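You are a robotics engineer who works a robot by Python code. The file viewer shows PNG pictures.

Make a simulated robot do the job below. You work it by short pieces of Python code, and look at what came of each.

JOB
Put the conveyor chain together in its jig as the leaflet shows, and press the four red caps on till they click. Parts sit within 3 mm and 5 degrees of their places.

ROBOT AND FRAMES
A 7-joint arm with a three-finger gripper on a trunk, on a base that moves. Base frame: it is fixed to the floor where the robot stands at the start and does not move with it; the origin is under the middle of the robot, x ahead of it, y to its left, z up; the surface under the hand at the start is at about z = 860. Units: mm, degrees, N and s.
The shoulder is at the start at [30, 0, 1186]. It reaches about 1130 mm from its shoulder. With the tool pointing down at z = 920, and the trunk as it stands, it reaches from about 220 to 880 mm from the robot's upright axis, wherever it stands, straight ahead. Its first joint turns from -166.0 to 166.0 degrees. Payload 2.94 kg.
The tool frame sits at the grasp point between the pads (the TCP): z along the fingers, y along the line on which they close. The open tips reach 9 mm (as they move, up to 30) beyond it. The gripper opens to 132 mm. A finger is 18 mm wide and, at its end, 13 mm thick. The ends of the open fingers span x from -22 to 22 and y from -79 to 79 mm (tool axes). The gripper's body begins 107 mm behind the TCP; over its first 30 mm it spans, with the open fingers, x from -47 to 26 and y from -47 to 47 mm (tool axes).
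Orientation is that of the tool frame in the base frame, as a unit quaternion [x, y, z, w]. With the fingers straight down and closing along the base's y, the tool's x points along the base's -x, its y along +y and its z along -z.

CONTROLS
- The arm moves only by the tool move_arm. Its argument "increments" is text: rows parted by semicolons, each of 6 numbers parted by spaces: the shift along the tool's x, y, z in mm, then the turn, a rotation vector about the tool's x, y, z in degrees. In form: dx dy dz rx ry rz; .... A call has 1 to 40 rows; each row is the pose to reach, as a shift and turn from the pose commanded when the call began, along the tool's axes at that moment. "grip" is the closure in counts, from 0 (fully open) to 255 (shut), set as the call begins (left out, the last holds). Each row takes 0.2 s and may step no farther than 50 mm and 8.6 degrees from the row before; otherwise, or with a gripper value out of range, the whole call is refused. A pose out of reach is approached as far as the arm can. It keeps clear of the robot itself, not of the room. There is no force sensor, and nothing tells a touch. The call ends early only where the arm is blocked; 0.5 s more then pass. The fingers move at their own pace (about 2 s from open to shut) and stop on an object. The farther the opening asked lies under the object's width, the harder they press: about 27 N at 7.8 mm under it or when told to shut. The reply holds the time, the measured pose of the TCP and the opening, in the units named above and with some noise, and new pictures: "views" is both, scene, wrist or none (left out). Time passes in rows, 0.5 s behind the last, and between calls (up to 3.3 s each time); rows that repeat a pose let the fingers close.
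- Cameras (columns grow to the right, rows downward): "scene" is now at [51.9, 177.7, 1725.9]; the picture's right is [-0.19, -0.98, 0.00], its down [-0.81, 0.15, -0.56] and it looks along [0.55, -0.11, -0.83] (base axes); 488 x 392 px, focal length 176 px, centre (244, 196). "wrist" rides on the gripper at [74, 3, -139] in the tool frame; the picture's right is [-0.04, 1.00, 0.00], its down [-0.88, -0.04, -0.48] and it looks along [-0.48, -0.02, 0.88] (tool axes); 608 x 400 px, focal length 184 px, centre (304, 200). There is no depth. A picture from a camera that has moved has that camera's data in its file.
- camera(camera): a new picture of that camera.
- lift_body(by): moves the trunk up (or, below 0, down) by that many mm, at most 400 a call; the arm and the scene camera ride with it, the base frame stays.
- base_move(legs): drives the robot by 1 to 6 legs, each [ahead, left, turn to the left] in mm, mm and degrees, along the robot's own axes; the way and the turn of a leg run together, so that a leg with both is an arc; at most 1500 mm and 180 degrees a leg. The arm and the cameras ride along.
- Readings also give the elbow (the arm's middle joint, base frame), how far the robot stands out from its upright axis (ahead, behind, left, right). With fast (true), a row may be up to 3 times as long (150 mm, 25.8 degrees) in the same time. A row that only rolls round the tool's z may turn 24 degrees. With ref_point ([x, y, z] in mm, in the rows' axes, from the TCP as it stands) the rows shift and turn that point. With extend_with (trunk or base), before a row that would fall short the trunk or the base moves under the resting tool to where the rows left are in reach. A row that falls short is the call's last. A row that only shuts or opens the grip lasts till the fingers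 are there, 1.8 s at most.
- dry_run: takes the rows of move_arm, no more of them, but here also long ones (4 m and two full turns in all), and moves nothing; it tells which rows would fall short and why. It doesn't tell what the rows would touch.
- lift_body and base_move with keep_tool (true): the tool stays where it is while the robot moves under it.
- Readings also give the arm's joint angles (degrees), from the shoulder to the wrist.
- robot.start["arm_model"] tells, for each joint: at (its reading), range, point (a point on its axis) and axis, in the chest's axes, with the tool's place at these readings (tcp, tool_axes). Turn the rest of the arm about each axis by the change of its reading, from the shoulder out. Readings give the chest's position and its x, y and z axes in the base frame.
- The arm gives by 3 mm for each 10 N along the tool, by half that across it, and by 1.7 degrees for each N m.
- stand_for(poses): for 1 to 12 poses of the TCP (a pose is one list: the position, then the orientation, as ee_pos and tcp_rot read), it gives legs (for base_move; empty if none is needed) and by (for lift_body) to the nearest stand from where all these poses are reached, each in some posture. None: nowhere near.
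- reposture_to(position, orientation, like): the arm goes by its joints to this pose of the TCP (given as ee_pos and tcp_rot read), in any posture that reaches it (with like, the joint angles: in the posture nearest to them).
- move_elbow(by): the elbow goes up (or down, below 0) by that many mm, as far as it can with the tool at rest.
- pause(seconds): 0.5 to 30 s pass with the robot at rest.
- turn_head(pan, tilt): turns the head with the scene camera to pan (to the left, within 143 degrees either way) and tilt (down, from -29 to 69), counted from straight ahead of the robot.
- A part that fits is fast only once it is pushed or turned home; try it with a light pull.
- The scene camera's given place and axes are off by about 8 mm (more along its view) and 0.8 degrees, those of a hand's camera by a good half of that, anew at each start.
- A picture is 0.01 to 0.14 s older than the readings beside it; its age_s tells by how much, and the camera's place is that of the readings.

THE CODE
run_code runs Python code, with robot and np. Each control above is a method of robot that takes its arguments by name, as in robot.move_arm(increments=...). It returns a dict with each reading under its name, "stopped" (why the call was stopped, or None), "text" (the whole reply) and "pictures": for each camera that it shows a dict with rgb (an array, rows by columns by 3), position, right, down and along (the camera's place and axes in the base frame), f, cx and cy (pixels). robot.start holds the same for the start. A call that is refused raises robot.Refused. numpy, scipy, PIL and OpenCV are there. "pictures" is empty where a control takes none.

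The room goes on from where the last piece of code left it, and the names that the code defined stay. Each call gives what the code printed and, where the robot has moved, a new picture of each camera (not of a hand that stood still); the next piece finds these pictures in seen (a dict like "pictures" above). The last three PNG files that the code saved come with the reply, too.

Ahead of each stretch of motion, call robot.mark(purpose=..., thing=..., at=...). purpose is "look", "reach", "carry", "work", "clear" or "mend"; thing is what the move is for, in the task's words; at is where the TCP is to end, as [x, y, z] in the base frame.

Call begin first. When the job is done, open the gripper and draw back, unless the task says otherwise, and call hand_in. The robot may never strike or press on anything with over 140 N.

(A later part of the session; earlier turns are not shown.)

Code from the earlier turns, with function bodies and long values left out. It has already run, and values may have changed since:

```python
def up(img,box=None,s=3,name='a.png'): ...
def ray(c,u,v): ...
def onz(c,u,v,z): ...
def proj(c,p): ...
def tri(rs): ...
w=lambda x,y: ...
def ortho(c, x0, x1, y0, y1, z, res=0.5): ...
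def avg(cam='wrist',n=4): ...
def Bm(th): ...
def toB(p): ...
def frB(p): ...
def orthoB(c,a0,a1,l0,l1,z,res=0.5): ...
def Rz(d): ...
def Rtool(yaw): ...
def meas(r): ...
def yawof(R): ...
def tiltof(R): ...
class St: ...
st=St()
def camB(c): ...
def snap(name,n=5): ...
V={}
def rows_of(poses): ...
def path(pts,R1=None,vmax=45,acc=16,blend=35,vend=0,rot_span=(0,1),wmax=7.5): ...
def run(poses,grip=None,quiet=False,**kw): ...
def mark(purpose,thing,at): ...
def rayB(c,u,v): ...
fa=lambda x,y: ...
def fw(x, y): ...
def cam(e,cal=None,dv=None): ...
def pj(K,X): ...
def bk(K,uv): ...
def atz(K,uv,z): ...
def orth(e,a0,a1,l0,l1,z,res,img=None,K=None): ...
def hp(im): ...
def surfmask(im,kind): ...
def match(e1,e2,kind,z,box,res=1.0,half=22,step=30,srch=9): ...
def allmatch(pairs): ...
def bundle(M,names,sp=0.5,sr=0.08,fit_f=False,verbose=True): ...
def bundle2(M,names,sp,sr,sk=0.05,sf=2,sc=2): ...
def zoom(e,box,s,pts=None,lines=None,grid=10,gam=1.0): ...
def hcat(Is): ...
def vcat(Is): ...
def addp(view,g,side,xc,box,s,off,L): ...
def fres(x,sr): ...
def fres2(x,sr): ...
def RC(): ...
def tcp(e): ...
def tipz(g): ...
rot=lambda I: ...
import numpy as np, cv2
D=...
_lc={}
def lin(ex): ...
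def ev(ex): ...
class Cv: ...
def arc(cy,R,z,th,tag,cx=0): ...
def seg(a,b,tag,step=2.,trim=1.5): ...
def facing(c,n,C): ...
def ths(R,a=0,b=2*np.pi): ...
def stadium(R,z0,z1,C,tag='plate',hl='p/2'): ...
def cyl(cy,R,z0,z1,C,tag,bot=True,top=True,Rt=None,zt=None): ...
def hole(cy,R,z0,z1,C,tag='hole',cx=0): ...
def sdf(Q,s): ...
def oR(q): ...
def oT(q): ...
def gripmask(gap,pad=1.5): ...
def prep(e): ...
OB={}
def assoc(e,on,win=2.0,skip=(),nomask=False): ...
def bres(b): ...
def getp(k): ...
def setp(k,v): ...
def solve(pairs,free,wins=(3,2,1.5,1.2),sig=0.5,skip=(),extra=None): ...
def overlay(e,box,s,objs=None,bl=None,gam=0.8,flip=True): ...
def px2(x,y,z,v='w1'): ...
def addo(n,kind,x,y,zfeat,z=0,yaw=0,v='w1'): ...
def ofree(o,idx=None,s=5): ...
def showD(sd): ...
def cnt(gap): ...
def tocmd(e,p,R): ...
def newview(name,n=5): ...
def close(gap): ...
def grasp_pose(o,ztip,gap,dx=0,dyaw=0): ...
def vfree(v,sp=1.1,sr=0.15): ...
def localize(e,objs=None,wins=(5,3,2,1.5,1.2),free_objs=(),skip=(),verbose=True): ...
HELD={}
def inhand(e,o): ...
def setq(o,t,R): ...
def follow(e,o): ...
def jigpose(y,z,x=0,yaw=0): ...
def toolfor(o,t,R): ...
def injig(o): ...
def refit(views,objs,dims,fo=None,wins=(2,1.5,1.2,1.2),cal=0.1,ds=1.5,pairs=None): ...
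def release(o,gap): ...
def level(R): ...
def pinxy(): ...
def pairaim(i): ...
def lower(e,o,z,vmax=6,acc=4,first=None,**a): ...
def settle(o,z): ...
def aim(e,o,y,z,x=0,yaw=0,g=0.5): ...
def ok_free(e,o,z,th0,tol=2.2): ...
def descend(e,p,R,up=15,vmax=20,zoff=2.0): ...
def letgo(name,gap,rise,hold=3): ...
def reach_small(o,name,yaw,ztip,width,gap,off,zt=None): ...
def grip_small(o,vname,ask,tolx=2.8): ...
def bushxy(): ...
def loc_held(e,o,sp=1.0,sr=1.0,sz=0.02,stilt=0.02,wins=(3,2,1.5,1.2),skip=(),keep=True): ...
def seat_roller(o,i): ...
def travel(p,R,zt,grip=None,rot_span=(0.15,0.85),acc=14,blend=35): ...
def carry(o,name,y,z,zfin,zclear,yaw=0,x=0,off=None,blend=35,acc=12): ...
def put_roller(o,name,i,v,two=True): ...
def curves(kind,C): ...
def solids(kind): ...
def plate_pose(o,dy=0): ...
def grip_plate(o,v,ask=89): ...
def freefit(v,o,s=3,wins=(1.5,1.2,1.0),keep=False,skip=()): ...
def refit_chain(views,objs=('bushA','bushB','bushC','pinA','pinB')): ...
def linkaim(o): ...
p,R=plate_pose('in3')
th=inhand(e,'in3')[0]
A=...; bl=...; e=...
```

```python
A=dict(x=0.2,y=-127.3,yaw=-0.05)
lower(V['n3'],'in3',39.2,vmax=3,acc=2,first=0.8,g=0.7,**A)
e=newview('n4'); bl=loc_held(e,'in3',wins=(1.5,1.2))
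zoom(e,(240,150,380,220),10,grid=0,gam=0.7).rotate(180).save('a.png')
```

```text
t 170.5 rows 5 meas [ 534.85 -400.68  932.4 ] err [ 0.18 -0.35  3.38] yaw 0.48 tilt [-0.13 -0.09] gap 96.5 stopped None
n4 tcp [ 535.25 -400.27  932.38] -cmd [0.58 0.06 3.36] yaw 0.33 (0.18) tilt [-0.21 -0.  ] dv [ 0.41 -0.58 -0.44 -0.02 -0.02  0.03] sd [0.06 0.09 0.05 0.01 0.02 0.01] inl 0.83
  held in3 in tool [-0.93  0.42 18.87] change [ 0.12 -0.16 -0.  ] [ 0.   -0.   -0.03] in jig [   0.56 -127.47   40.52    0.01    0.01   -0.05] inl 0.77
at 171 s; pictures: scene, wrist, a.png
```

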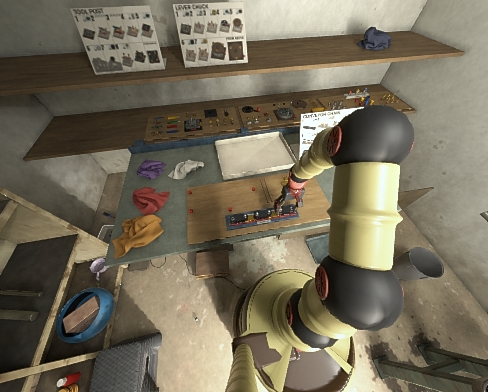

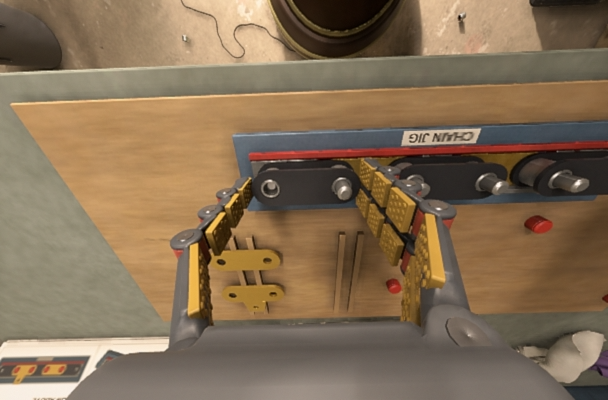

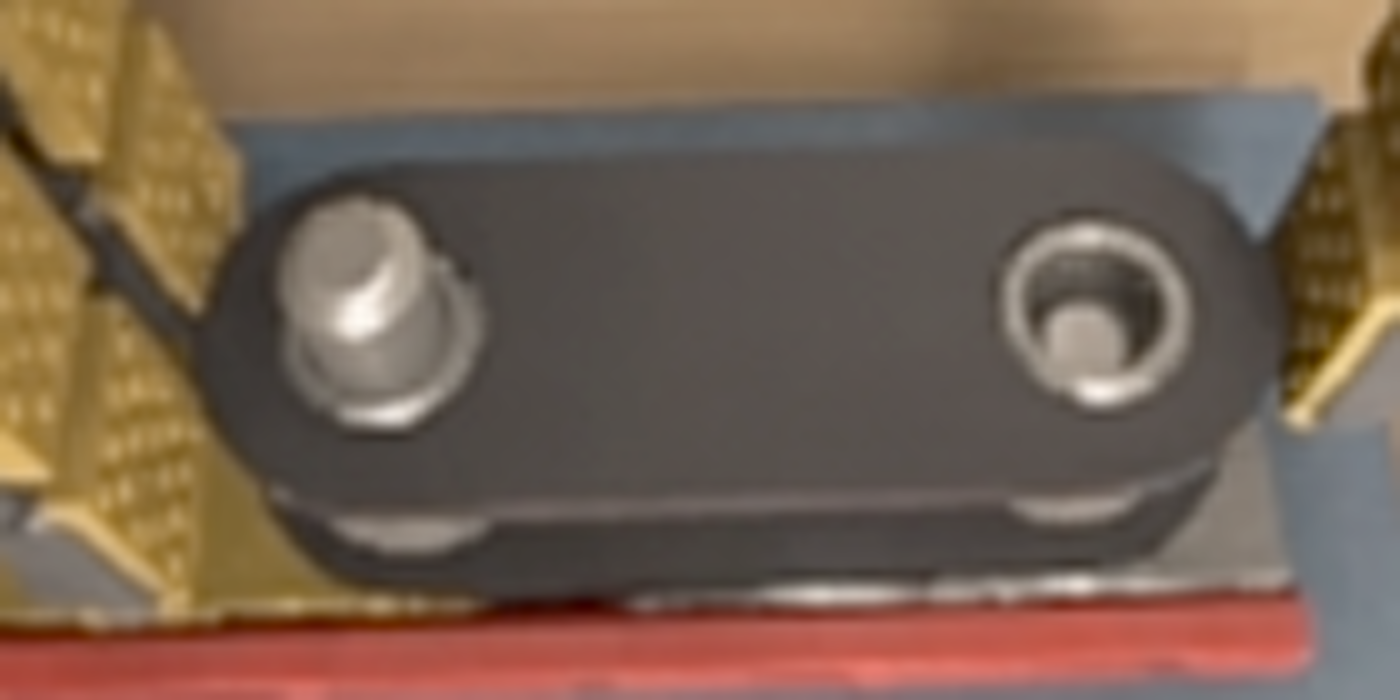

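```python
release('third inner plate',108); settle('in3',40.2)
e=newview('n5'); localize(e,free_objs=['in3'])
OB['outer'][1][2]=OB['tab'][1][2]=7.5
p,R=grasp_pose('outer',-2.0,96.5,-0.5); mark('reach','plain outer plate',p)
travel(p-np.array([0,0,1.7]),R,D['zb']+92,acc=9)
e=newview('o1'); bl=localize(e,free_objs=['outer']); th=inhand(e,'outer')[0]; print(th)
overlay(e,(220,120,400,240),6,bl=bl).save('a.png')
```

```text
t 171.5 rows 1 meas [ 534.11 -400.94  931.  ] err [-0.56 -0.61  1.98] yaw 0.48 tilt [-0.25 -0.07] gap 108.4 stopped None
n5 tcp [ 535.39 -400.    931.46] -cmd [0.72 0.33 2.44] yaw 0.34 (0.19) tilt [-0.29 -0.02] dv [ 0.84  1.15 -0.66 -0.08 -0.02 -0.03] sd [0.06 0.09 0.05 0.01 0.02 0.01] inl 0.84
t 174.3 rows 11 meas [ 656.94 -488.18  903.3 ] err [-1.37 -1.51  3.37] yaw 0.37 tilt [-0.09  0.13] gap 108.4 stopped None
o1 tcp [ 658.02 -487.49  902.47] -cmd [-0.29 -0.82  2.54] yaw 0.27 (-0.02) tilt [-0.07  0.03] dv [ 1.74  1.55 -0.65 -0.03  0.06 -0.13] sd [0.11 0.09 0.06 0.02 0.03 0.02] inl 0.84
[-0.62  0.63 21.98]
at 174 s; pictures: scene, wrist, a.png
```

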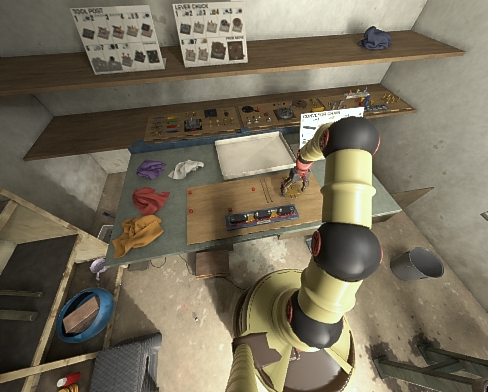

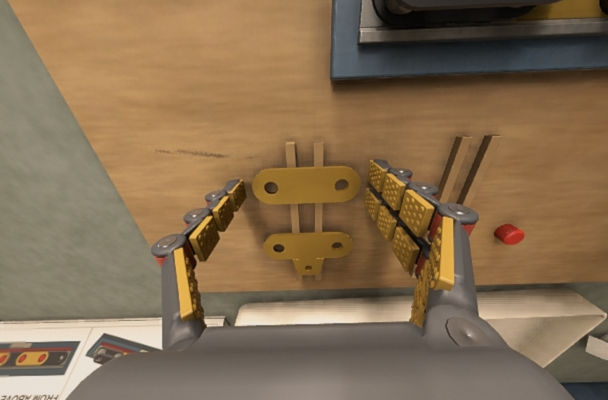

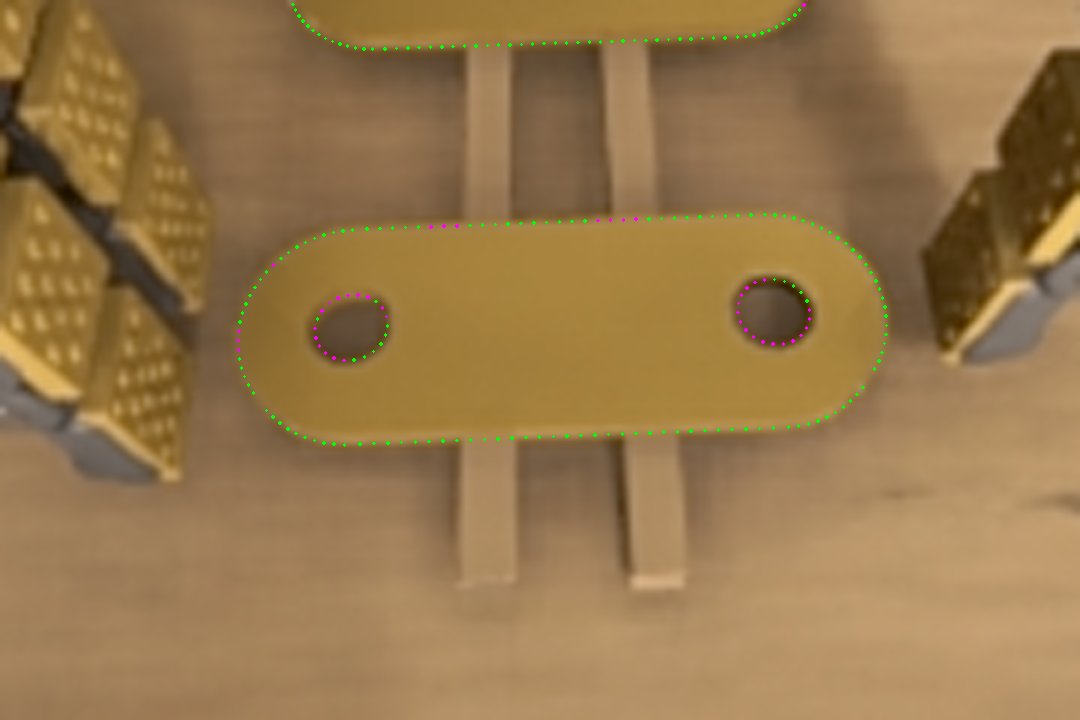

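```python
e=grip_plate('outer','o2')
# pins: fit each top on its own, from the views with the inner plates on
_c3=curves; _s3=solids
D.update(zp=58.5,rpt=3.6,cham=2.2); _lc.clear()
def curves(kind,C):
    if kind!='ptop': return _c3(kind,C)
    o=cyl(0,'rp','zp-13','zp-cham',C,'pin',bot=False)
    return [c for c in o if c.n]
def solids(kind): return [] if kind=='ptop' else _s3(kind)
for v in('l5','m4','m5','n3','n4','n5'):
    print(v,[np.round(pj(cam(V[v]),jigpose(y,58.5)[0]),0) for y in(-95.25,-31.75,31.75,95.25)])
Is=[]
for v,i in(('n5',0),('m5',1),('m5',2),('l5',3),('n4',2),('n4',3),('l5',2),('m5',0)):
    K=cam(V[v]); xy=pinxy()[i+1]; c=jigpose(xy[1],0,xy[0])[0]; th=np.linspace(0,2*np.pi,24); ring=lambda r,z:pj(K,c+np.stack([r*np.cos(th),r*np.sin(th),z+0*th],1))
    u=pj(K,c+[0,0,54]).astype(int)
    Is.append(zoom(V[v],(u[0]-16,u[1]-16,u[0]+16,u[1]+16),12,pts=[(ring(3.6,58.5),'cyan'),(ring(5.8,56.3),'lime')],grid=0,gam=0.8).rotate(180))
vcat([hcat(Is[:4]),hcat(Is[4:])]).save('b.png'); print(pinxy())
```

```text
t 176.4 rows 1 meas [ 656.73 -487.89  903.5 ] err [-1.58 -1.21  3.57] yaw 0.37 tilt [-0.21  0.15] gap 96.4 stopped None
o2 tcp [ 657.78 -487.1   902.74] -cmd [-0.54 -0.43  2.81] yaw 0.26 (-0.03) tilt [-0.16  0.13] dv [ 0.71  0.7   0.45 -0.14 -0.   -0.01] sd [0.1  0.09 0.06 0.02 0.03 0.02] inl 0.82
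  held [-0.39  0.02 22.25] 0.24108478122408333
  free fit change [-0.16  0.07  0.59  0.18  0.64 -2.38]
l5 [array([ 42., 206.]), array([116., 203.]), array([191., 200.]), array([267., 197.])]
m4 [array([196., 194.]), array([270., 191.]), array([344., 188.]), array([420., 185.])]
m5 [array([191., 200.]), array([268., 196.]), array([346., 192.]), array([425., 188.])]
n3 [array([345., 189.]), array([420., 187.]), array([496., 185.]), array([573., 182.])]
n4 [array([346., 194.]), array([424., 191.]), array([503., 189.]), array([583., 186.])]
n5 [array([345., 194.]), array([424., 192.]), array([504., 189.]), array([584., 187.])]
[[   0.   -158.75]
 [   0.2   -95.8 ]
 [  -0.24  -32.3 ]
 [   0.28   31.58]
 [  -0.22   95.08]
 [   0.    158.75]]
at 176 s; pictures: scene, wrist, a.png, b.png
```

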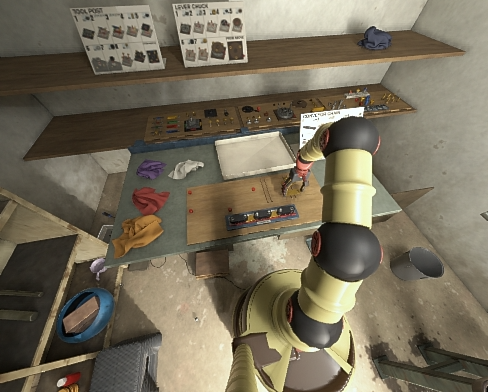

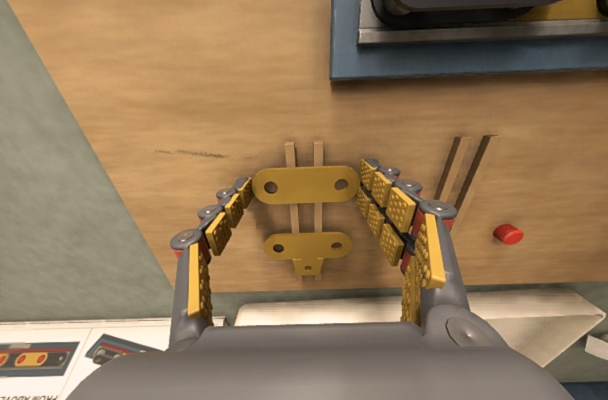

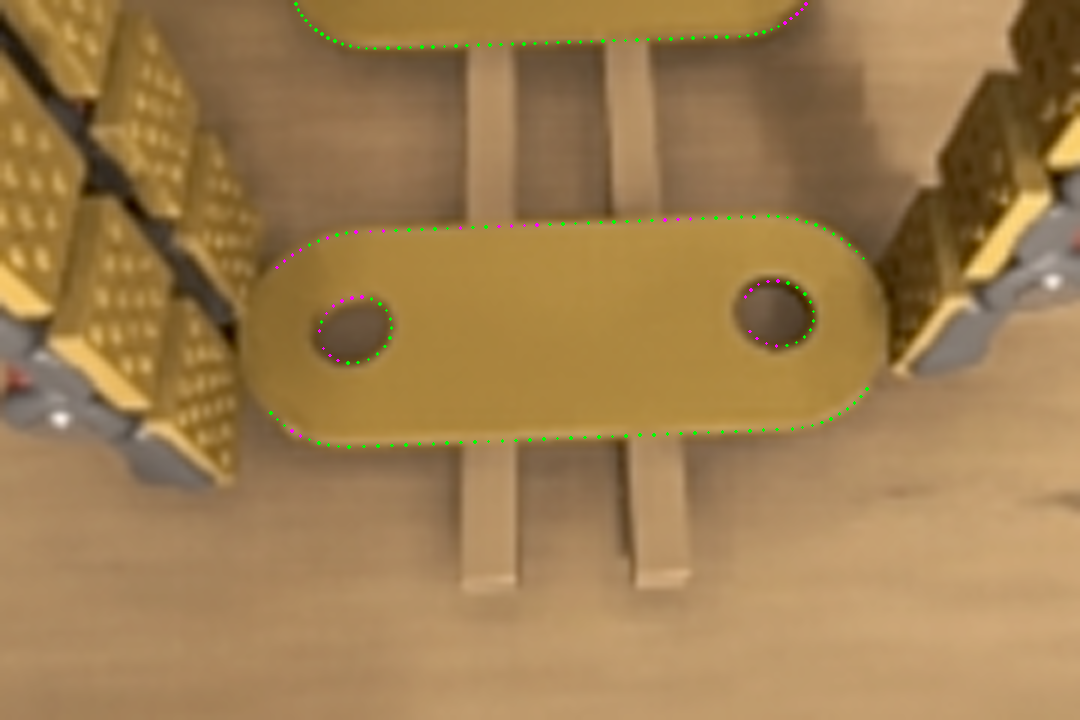

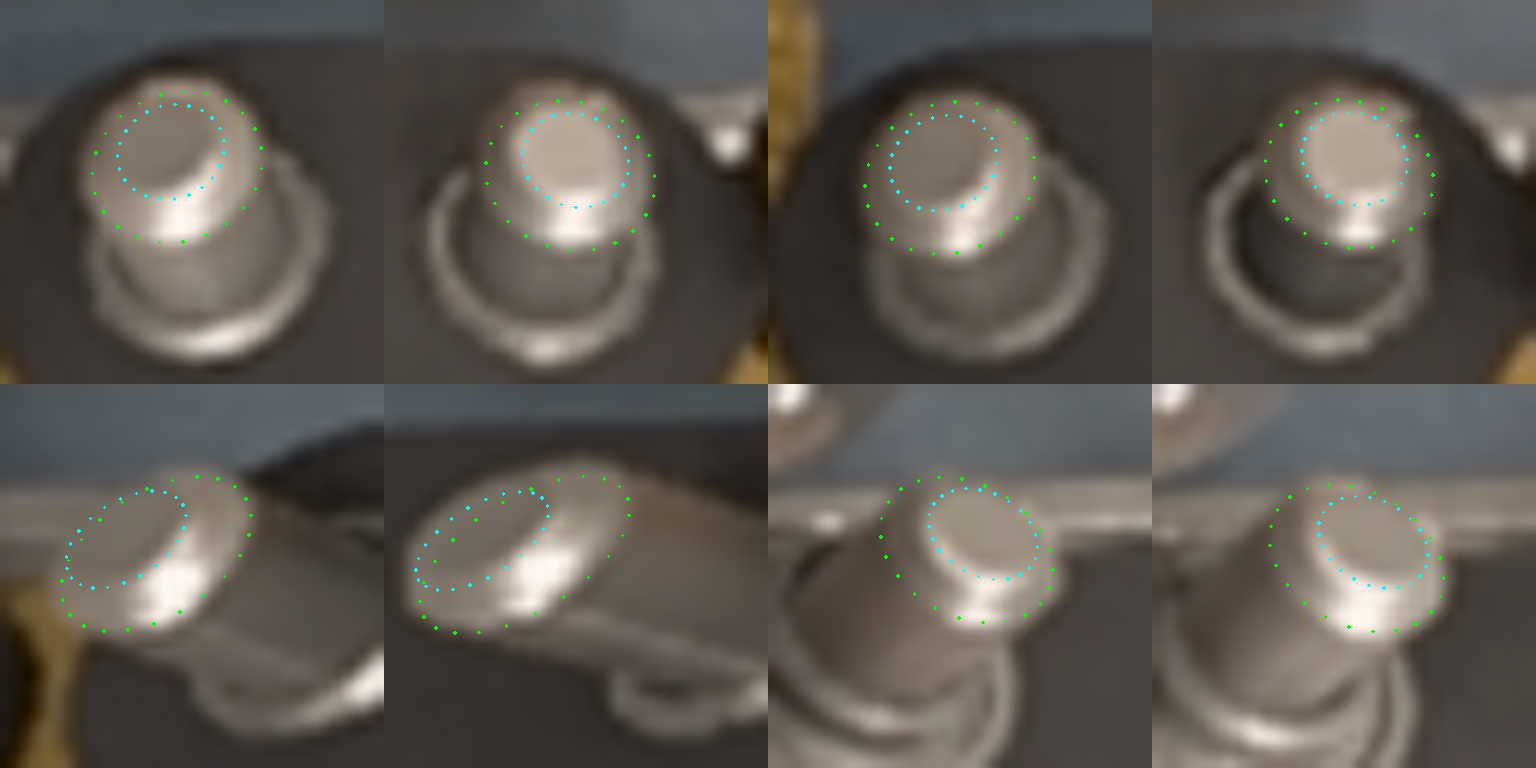

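```python
D.update(ryh=6.0,hp=45.8)
HELD['outer'][0][1]=0.35
for o,y in(('pinA',-63.8),('pinB',63.4)):
    t,R=jigpose(y,13.5,0.4); setq(o,t,R)
A=dict(x=0.4,y=63.4,yaw=0.1)
carry('outer','plain outer plate',A['y'],64.5,44.3,76,x=A['x'],yaw=A['yaw'],acc=10)
e=newview('o3'); bl=loc_held(e,'outer',wins=(1.5,1.2))
vcat([zoom(e,(240,150,380,220),10,grid=0,gam=0.9).rotate(180),overlay(e,(240,150,380,220),10,bl=bl)]).save('a.png')
```

```text
t 180.1 rows 13 meas [ 535.8  -211.11  958.8 ] err [-0.03 -1.47  1.26] yaw 0.35 tilt [-0.21  0.15] gap 96.4 stopped None
o3 tcp [ 536.16 -209.06  960.13] -cmd [0.33 0.58 2.6 ] yaw 0.30 (0.25) tilt [-0.18  0.14] dv [ 0.5  -0.71  0.28 -0.04 -0.03 -0.05] sd [0.07 0.08 0.06 0.01 0.02 0.01] inl 0.89
  held outer in tool [-0.44  0.56 22.25] change [-0.05  0.21 -0.  ] [ 0.   -0.   -0.42] in jig [ 1.61 63.94 64.9  -0.07  0.01  0.03] inl 0.83
at 180 s; pictures: scene, wrist, a.png
```

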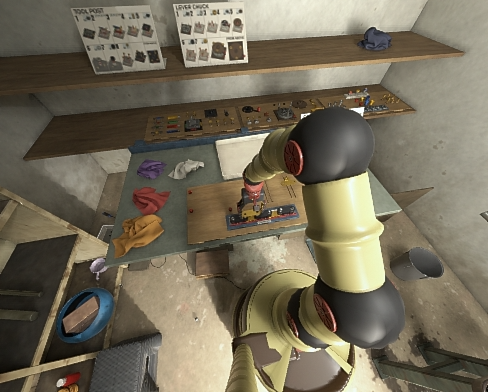

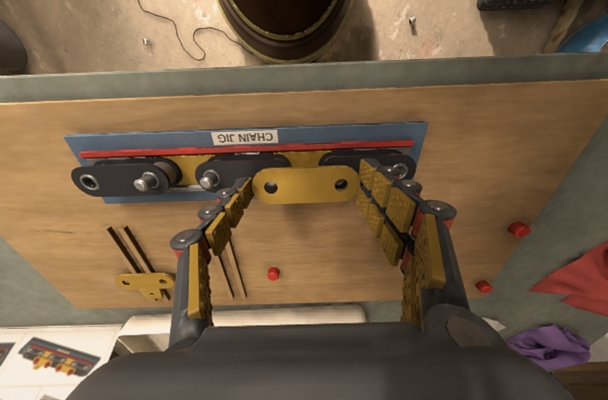

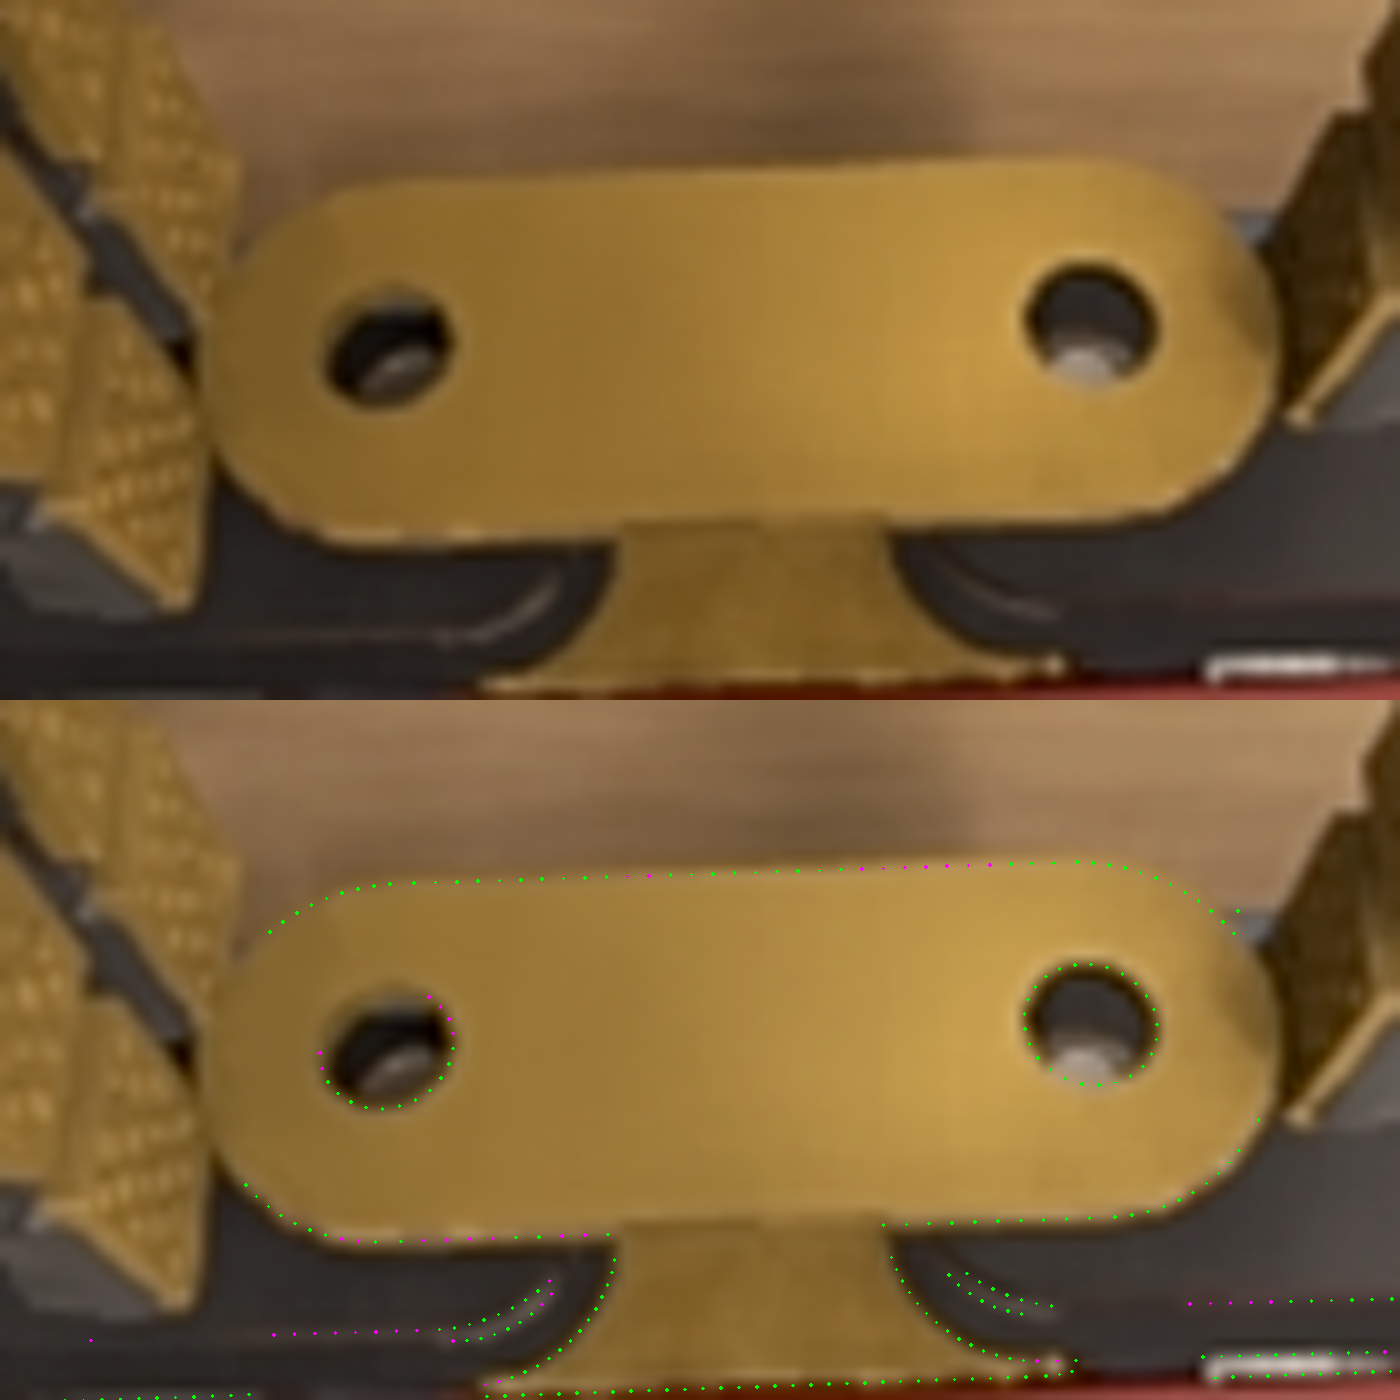

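```python
OFFJ=np.array([-0.3,0.3,2.3])
th0=HELD['outer'][0].copy()
lower(V['o3'],'outer',54.5,vmax=3,acc=2,first=2,g=0.7,**A)
e=newview('o4'); bl=loc_held(e,'outer',wins=(1.5,1.2)); shots=[e]
if ok_free(e,'outer',54.5,th0,1.6):
    lower(e,'outer',44.6,vmax=4,acc=2,g=0.7,**A)
    e=newview('o5'); bl=loc_held(e,'outer',wins=(1.5,1.2)); shots.append(e)
vcat([zoom(s,(240,150,380,220),10,grid=0,gam=0.9).rotate(180) for s in shots]).save('a.png')
```

```text
t 181.3 rows 5 meas [ 533.7  -212.14  951.1 ] err [-1.11 -2.04  3.71] yaw 0.35 tilt [-0.07  0.25] gap 96.4 stopped None
o4 tcp [ 534.44 -209.99  950.9 ] -cmd [-0.38  0.11  3.52] yaw 0.30 (0.00) tilt [-0.09  0.14] dv [ 0.4   1.3  -0.16 -0.15 -0.01  0.03] sd [0.06 0.08 0.06 0.01 0.02 0.01] inl 0.88
  held outer in tool [-0.41  0.51 22.24] change [ 0.03 -0.06 -0.  ] [ 0.   -0.    0.24] in jig [-0.11 62.96 55.68  0.16  0.01 -0.07] inl 0.85
t 182.6 rows 5 meas [ 534.91 -210.35  939.7 ] err [-0.39 -0.63  2.35] yaw 0.35 tilt [-0.21  0.15] gap 96.4 stopped None
o5 tcp [ 534.38 -209.67  939.95] -cmd [-0.92  0.04  2.61] yaw 0.30 (0.07) tilt [-0.12  0.08] dv [ 0.64  0.91  0.82 -0.11 -0.    0.01] sd [0.06 0.07 0.05 0.01 0.02 0.01] inl 0.89
  held outer in tool [-0.64  0.44 22.24] change [-0.23 -0.06 -0.  ] [-0.   -0.    0.08] in jig [ 0.05 63.19 44.73  0.25 -0.04 -0.04] inl 0.86
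at 183 s; pictures: scene, wrist, a.png
```

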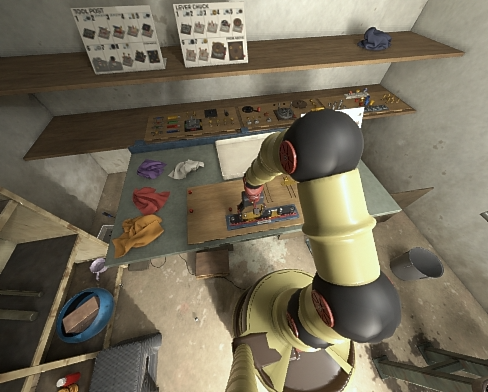

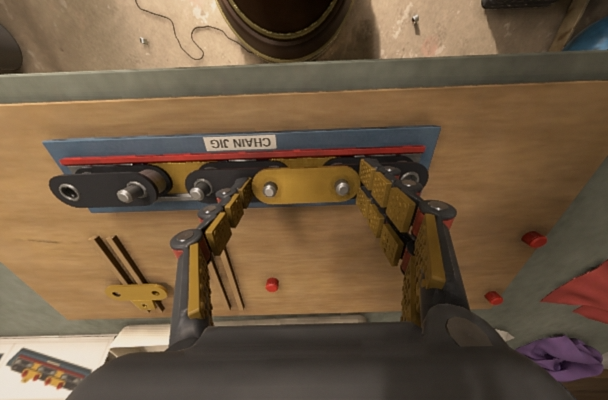

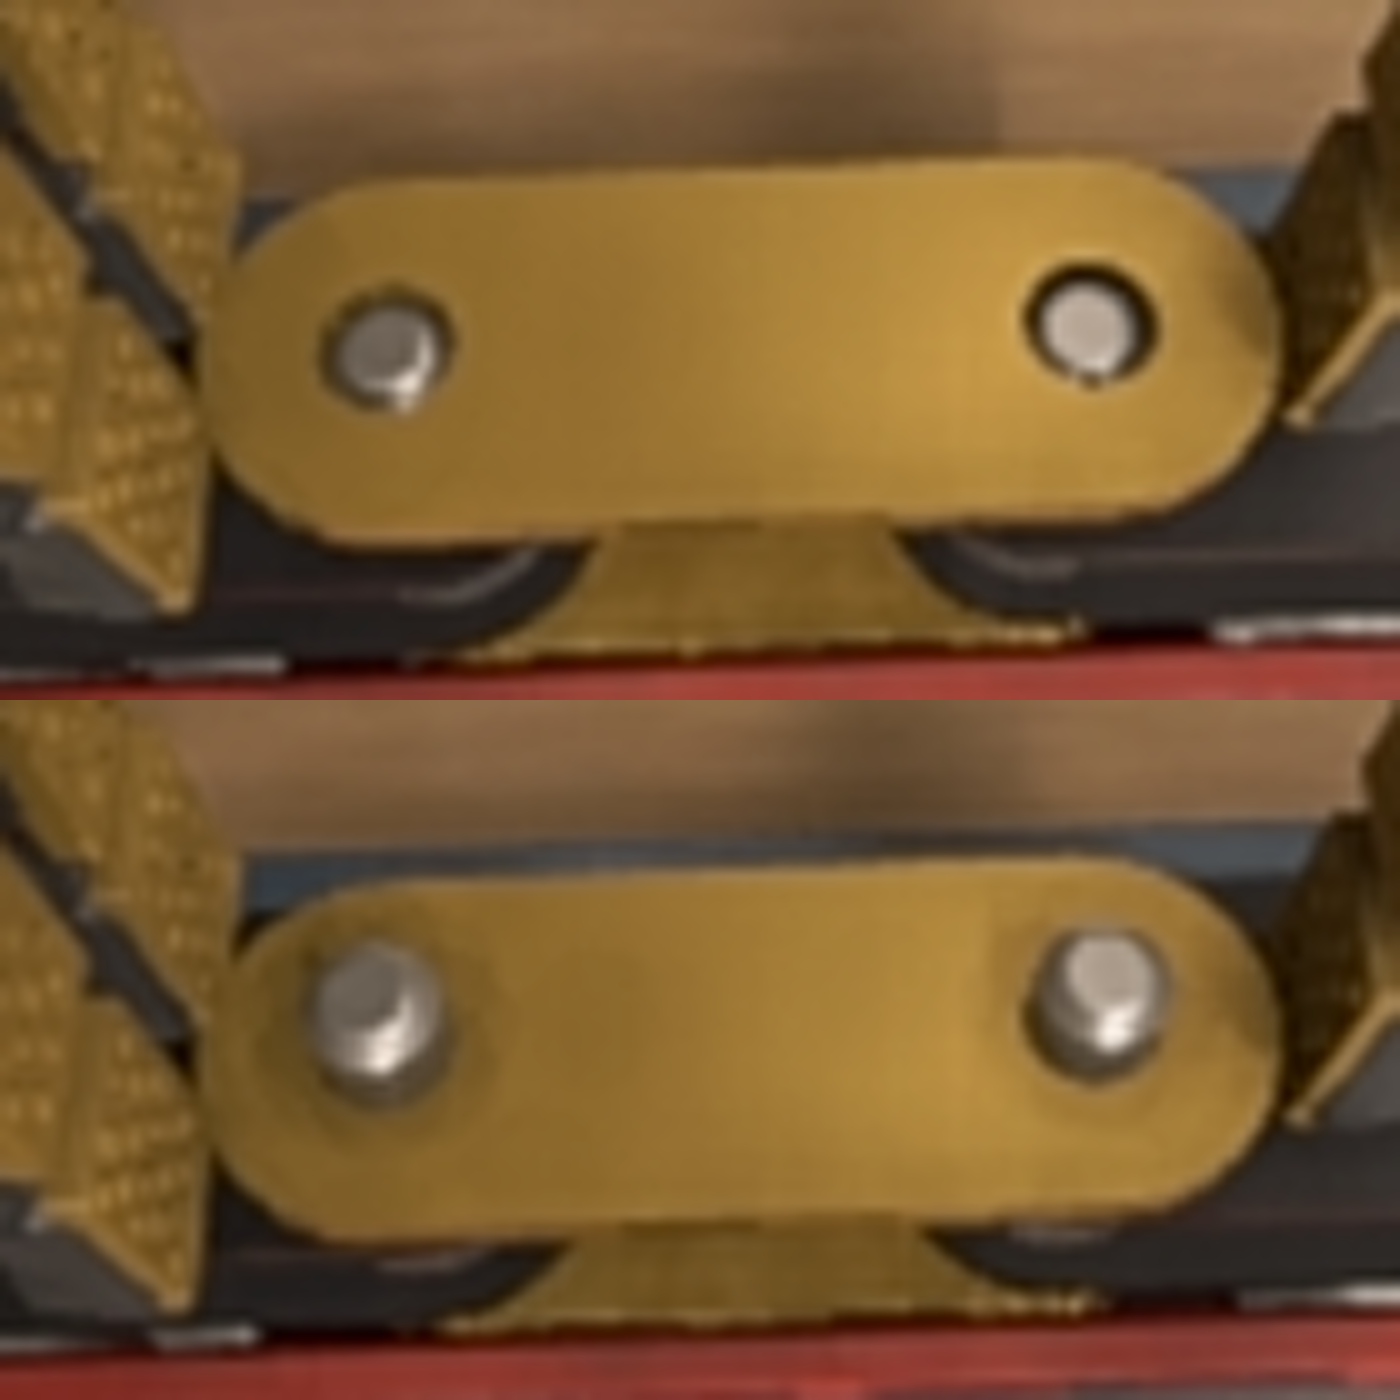

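```python
release('plain outer plate',108); settle('outer',44.1)
p,R=grasp_pose('tab',-1.8,96.5,-0.6); mark('reach','outer plate with the tab',p)
travel(p-np.array([-0.3,-0.4,2.1]),R,D['zb']+92,acc=9)
e=newview('p1'); bl=localize(e,free_objs=['tab']); th=inhand(e,'tab')[0]; print(th)
if 19.8<th[2]<22.5 and abs(th[0]+0.6)<1.8 and abs(th[1])<3: e=grip_plate('tab','p2')
else: overlay(e,(220,120,400,240),6,bl=bl).save('a.png')
```

```text
t 183.4 rows 1 meas [ 534.66 -211.86  940.3 ] err [-0.64 -2.14  2.95] yaw 0.37 tilt [-0.23  0.04] gap 108.6 stopped None
t 187.1 rows 15 meas [ 729.76 -488.72  900.7 ] err [-1.18 -2.37  0.97] yaw 0.23 tilt [-0.34  0.06] gap 108.6 stopped None
p1 tcp [ 730.74 -486.89  901.76] -cmd [-0.2  -0.54  2.03] yaw 0.28 (-0.05) tilt [-0.27  0.14] dv [ 0.92 -0.86  0.51  0.02  0.01  0.02] sd [0.18 0.42 0.09 0.05 0.04 0.04] inl 0.94
[-0.33 -0.24 21.27]
t 189.2 rows 1 meas [ 729.95 -487.93  901.7 ] err [-0.99 -1.58  1.97] yaw 0.23 tilt [-0.32  0.17] gap 96.6 stopped None
p2 tcp [ 731.25 -486.03  902.37] -cmd [0.3  0.32 2.63] yaw 0.26 (-0.07) tilt [-0.32  0.21] dv [0.37 0.51 0.96 0.11 0.14 0.07] sd [0.17 0.42 0.1  0.05 0.04 0.04] inl 0.94
  held [ 0.43  0.53 21.88] -0.002972713449632569
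  free fit change [-0.22  0.08  0.6  -0.28 -0.56 -0.68]
at 189 s; pictures: scene, wrist, a.png
```

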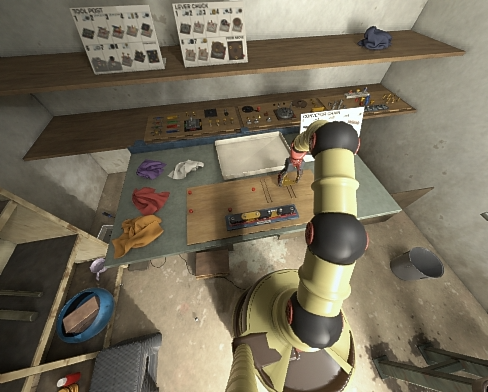

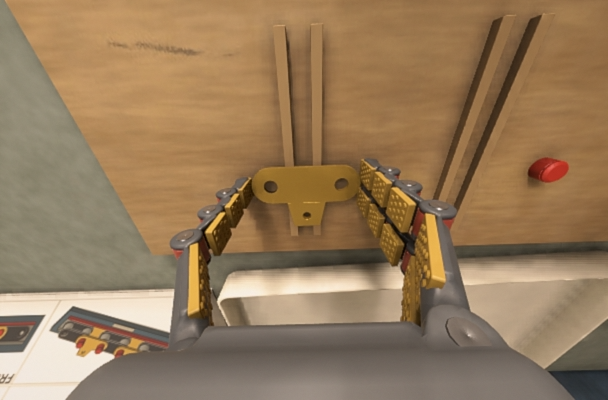

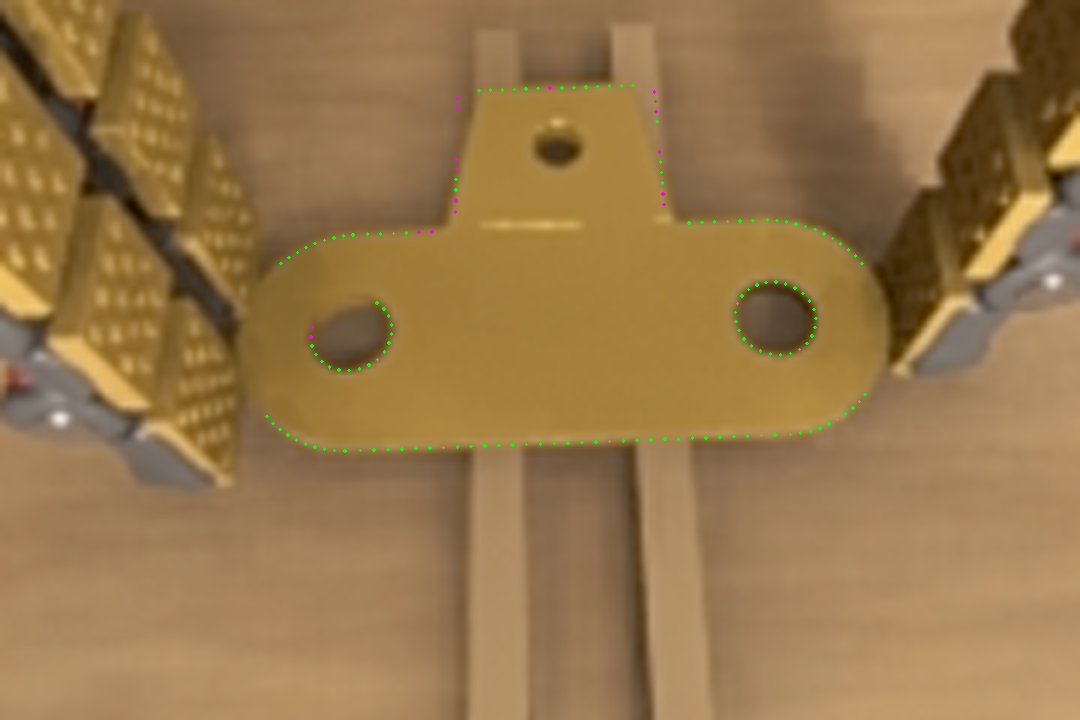

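```python
A=dict(x=0.3,y=-63.8,yaw=0.0)
carry('tab','outer plate with the tab',A['y'],64.5,44.3,78,x=A['x'],yaw=A['yaw'],acc=9)
e=newview('p3'); bl=loc_held(e,'tab',wins=(2,1.5,1.2)); print(freefit('p3','tab')[0]-OB['tab'][1])
vcat([zoom(s,(240,150,380,240),8,grid=0,gam=0.9).rotate(180) for s in(V['p2'],e)]).save('a.png')
overlay(e,(240,150,380,240),8,bl=bl).save('b.png')
```

```text
t 192.8 rows 12 meas [ 534.86 -338.98  958.  ] err [-1.5  -1.96  0.93] yaw 0.23 tilt [-0.32  0.17] gap 96.6 stopped None
p3 tcp [ 536.19 -337.12  959.68] -cmd [-0.17 -0.1   2.61] yaw 0.28 (0.09) tilt [-0.32  0.15] dv [ 0.37 -0.14 -0.3  -0.03  0.08  0.03] sd [0.06 0.08 0.05 0.01 0.02 0.01] inl 0.84
  held tab in tool [ 0.61  0.63 21.88] change [ 0.18  0.1  -0.  ] [-0.   -0.   -0.18] in jig [  0.12 -64.05  64.82  -0.1   -0.06   0.  ] inl 0.86
[-0.45  0.04  1.12 -0.11 -0.21 -0.35]
at 193 s; pictures: scene, wrist, a.png, b.png
```

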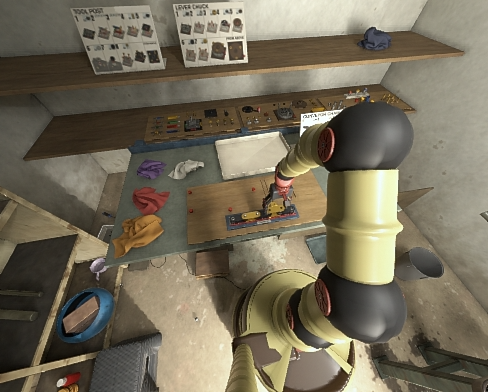

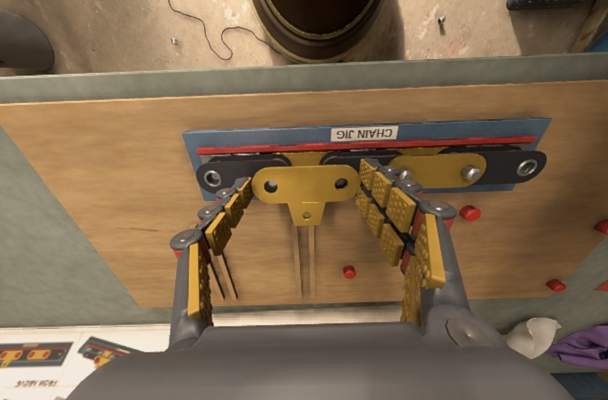

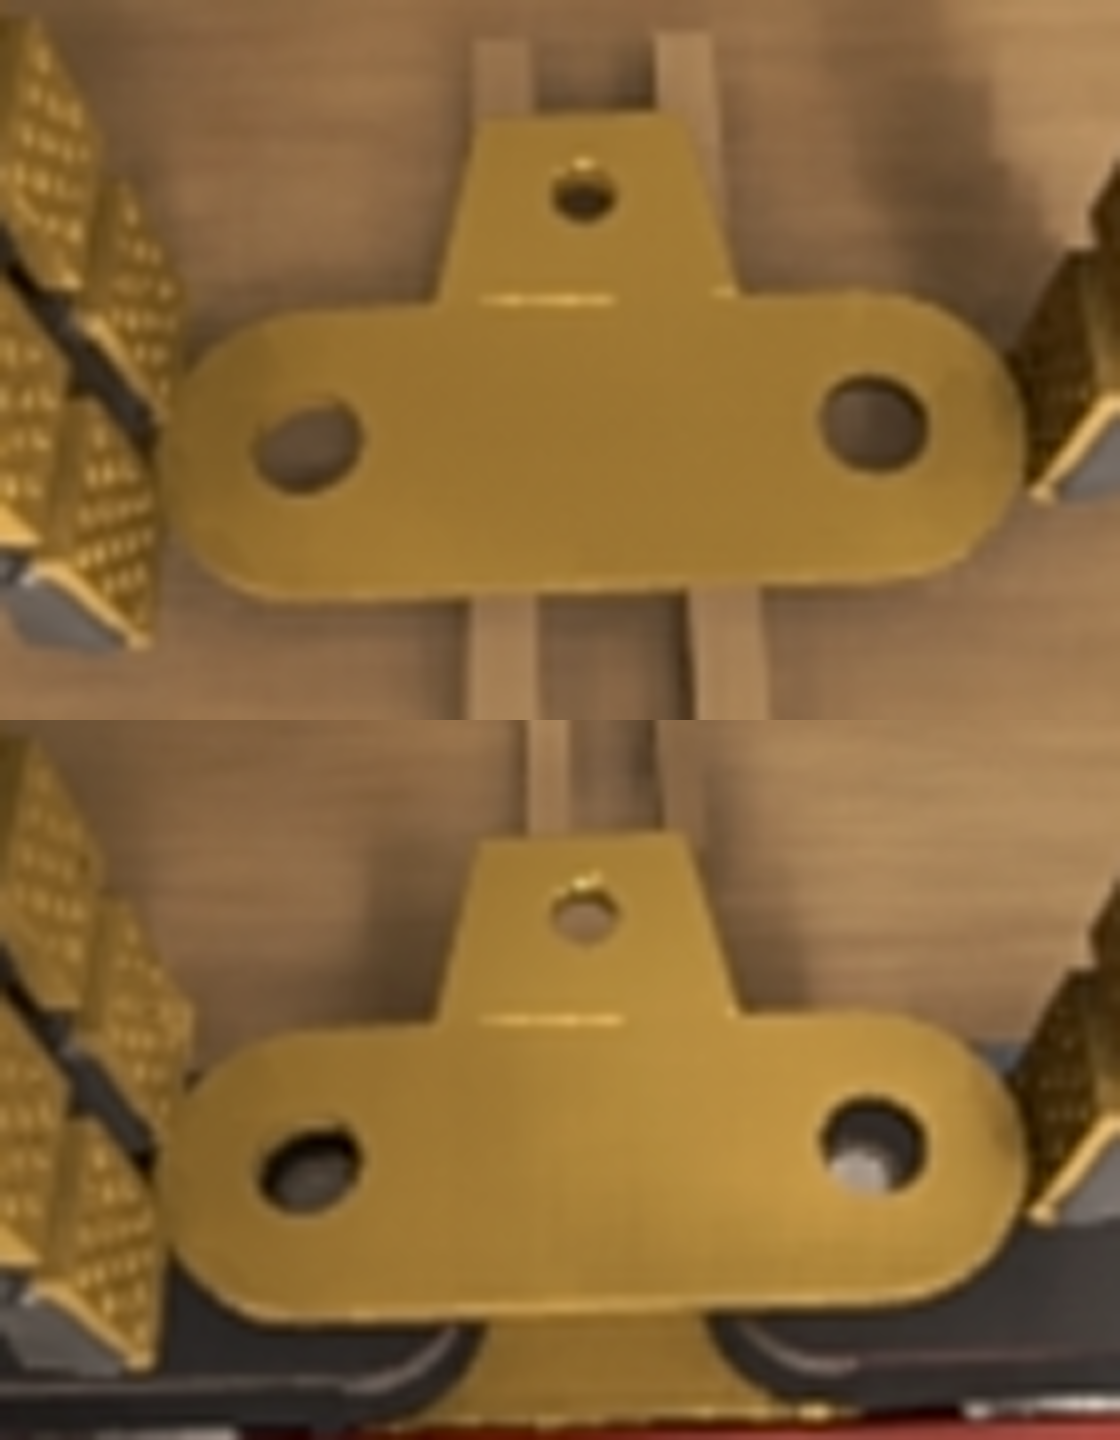

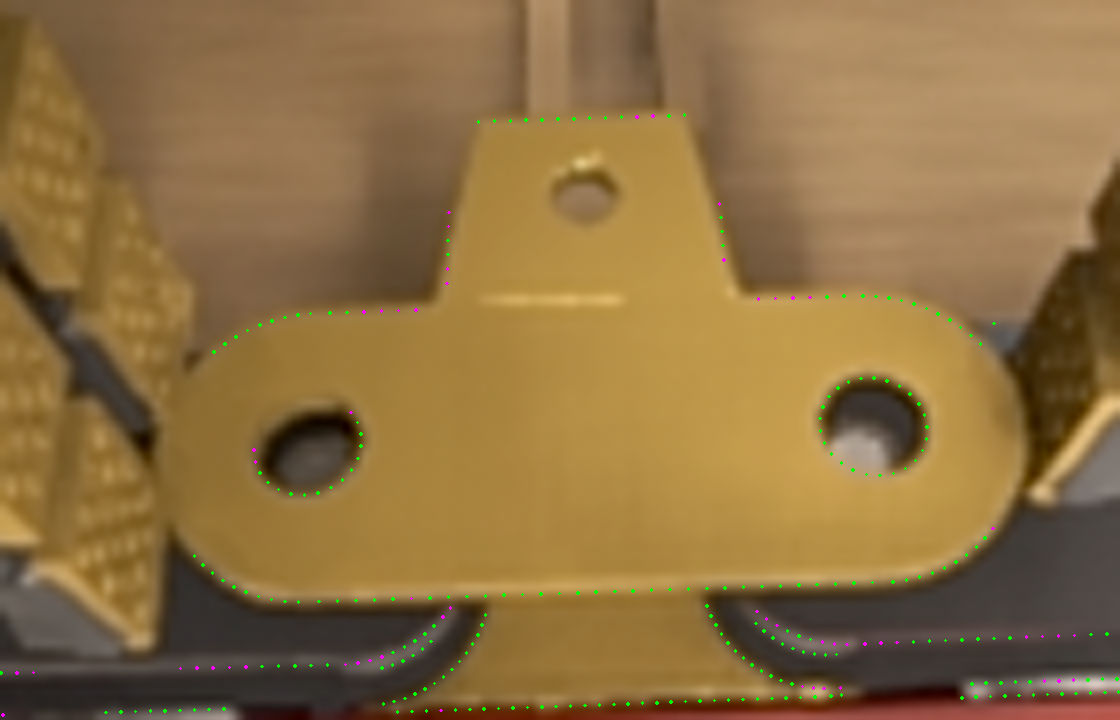

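```python
th0=HELD['tab'][0].copy()
lower(V['p3'],'tab',54.0,vmax=3,acc=2,first=2,g=0.7,**A)
e=newview('p4'); bl=loc_held(e,'tab',wins=(1.5,1.2)); shots=[e]
if ok_free(e,'tab',54.0,th0,1.6):
    lower(e,'tab',44.6,vmax=4,acc=2,g=0.7,**A)
    e=newview('p5'); bl=loc_held(e,'tab',wins=(1.5,1.2)); shots.append(e)
vcat([zoom(s,(240,150,380,240),8,grid=0,gam=0.9).rotate(180) for s in shots]).save('a.png')
```

```text
t 194.2 rows 6 meas [ 535.19 -337.82  949.1 ] err [-1.39 -0.93  2.58] yaw 0.23 tilt [-0.09  0.13] gap 96.6 stopped None
p4 tcp [ 535.83 -336.81  949.09] -cmd [-0.75  0.08  2.58] yaw 0.29 (-0.02) tilt [0.02 0.03] dv [-0.18 -0.14  0.67 -0.12  0.06 -0.01] sd [0.06 0.08 0.05 0.01 0.02 0.01] inl 0.86
  held tab in tool [ 0.6   0.48 21.88] change [-0.01 -0.15 -0.  ] [ 0.   -0.    0.22] in jig [ -0.1  -63.93  54.23   0.14  -0.18  -0.34] inl 0.86
t 195.4 rows 5 meas [ 535.77 -337.4   939.4 ] err [-1.07 -0.57  2.28] yaw 0.23 tilt [-0.09  0.13] gap 96.6 stopped None
p5 tcp [ 535.89 -336.44  939.71] -cmd [-0.95  0.38  2.59] yaw 0.29 (0.12) tilt [0.06 0.03] dv [-0.32  0.51  0.64  0.03 -0.05  0.02] sd [0.05 0.07 0.05 0.01 0.02 0.01] inl 0.86
  held tab in tool [ 0.53  0.43 21.87] change [-0.07 -0.06 -0.  ] [-0.   -0.   -0.03] in jig [  0.04 -63.62  44.85   0.11  -0.18  -0.38] inl 0.80
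at 195 s; pictures: scene, wrist, a.png
```

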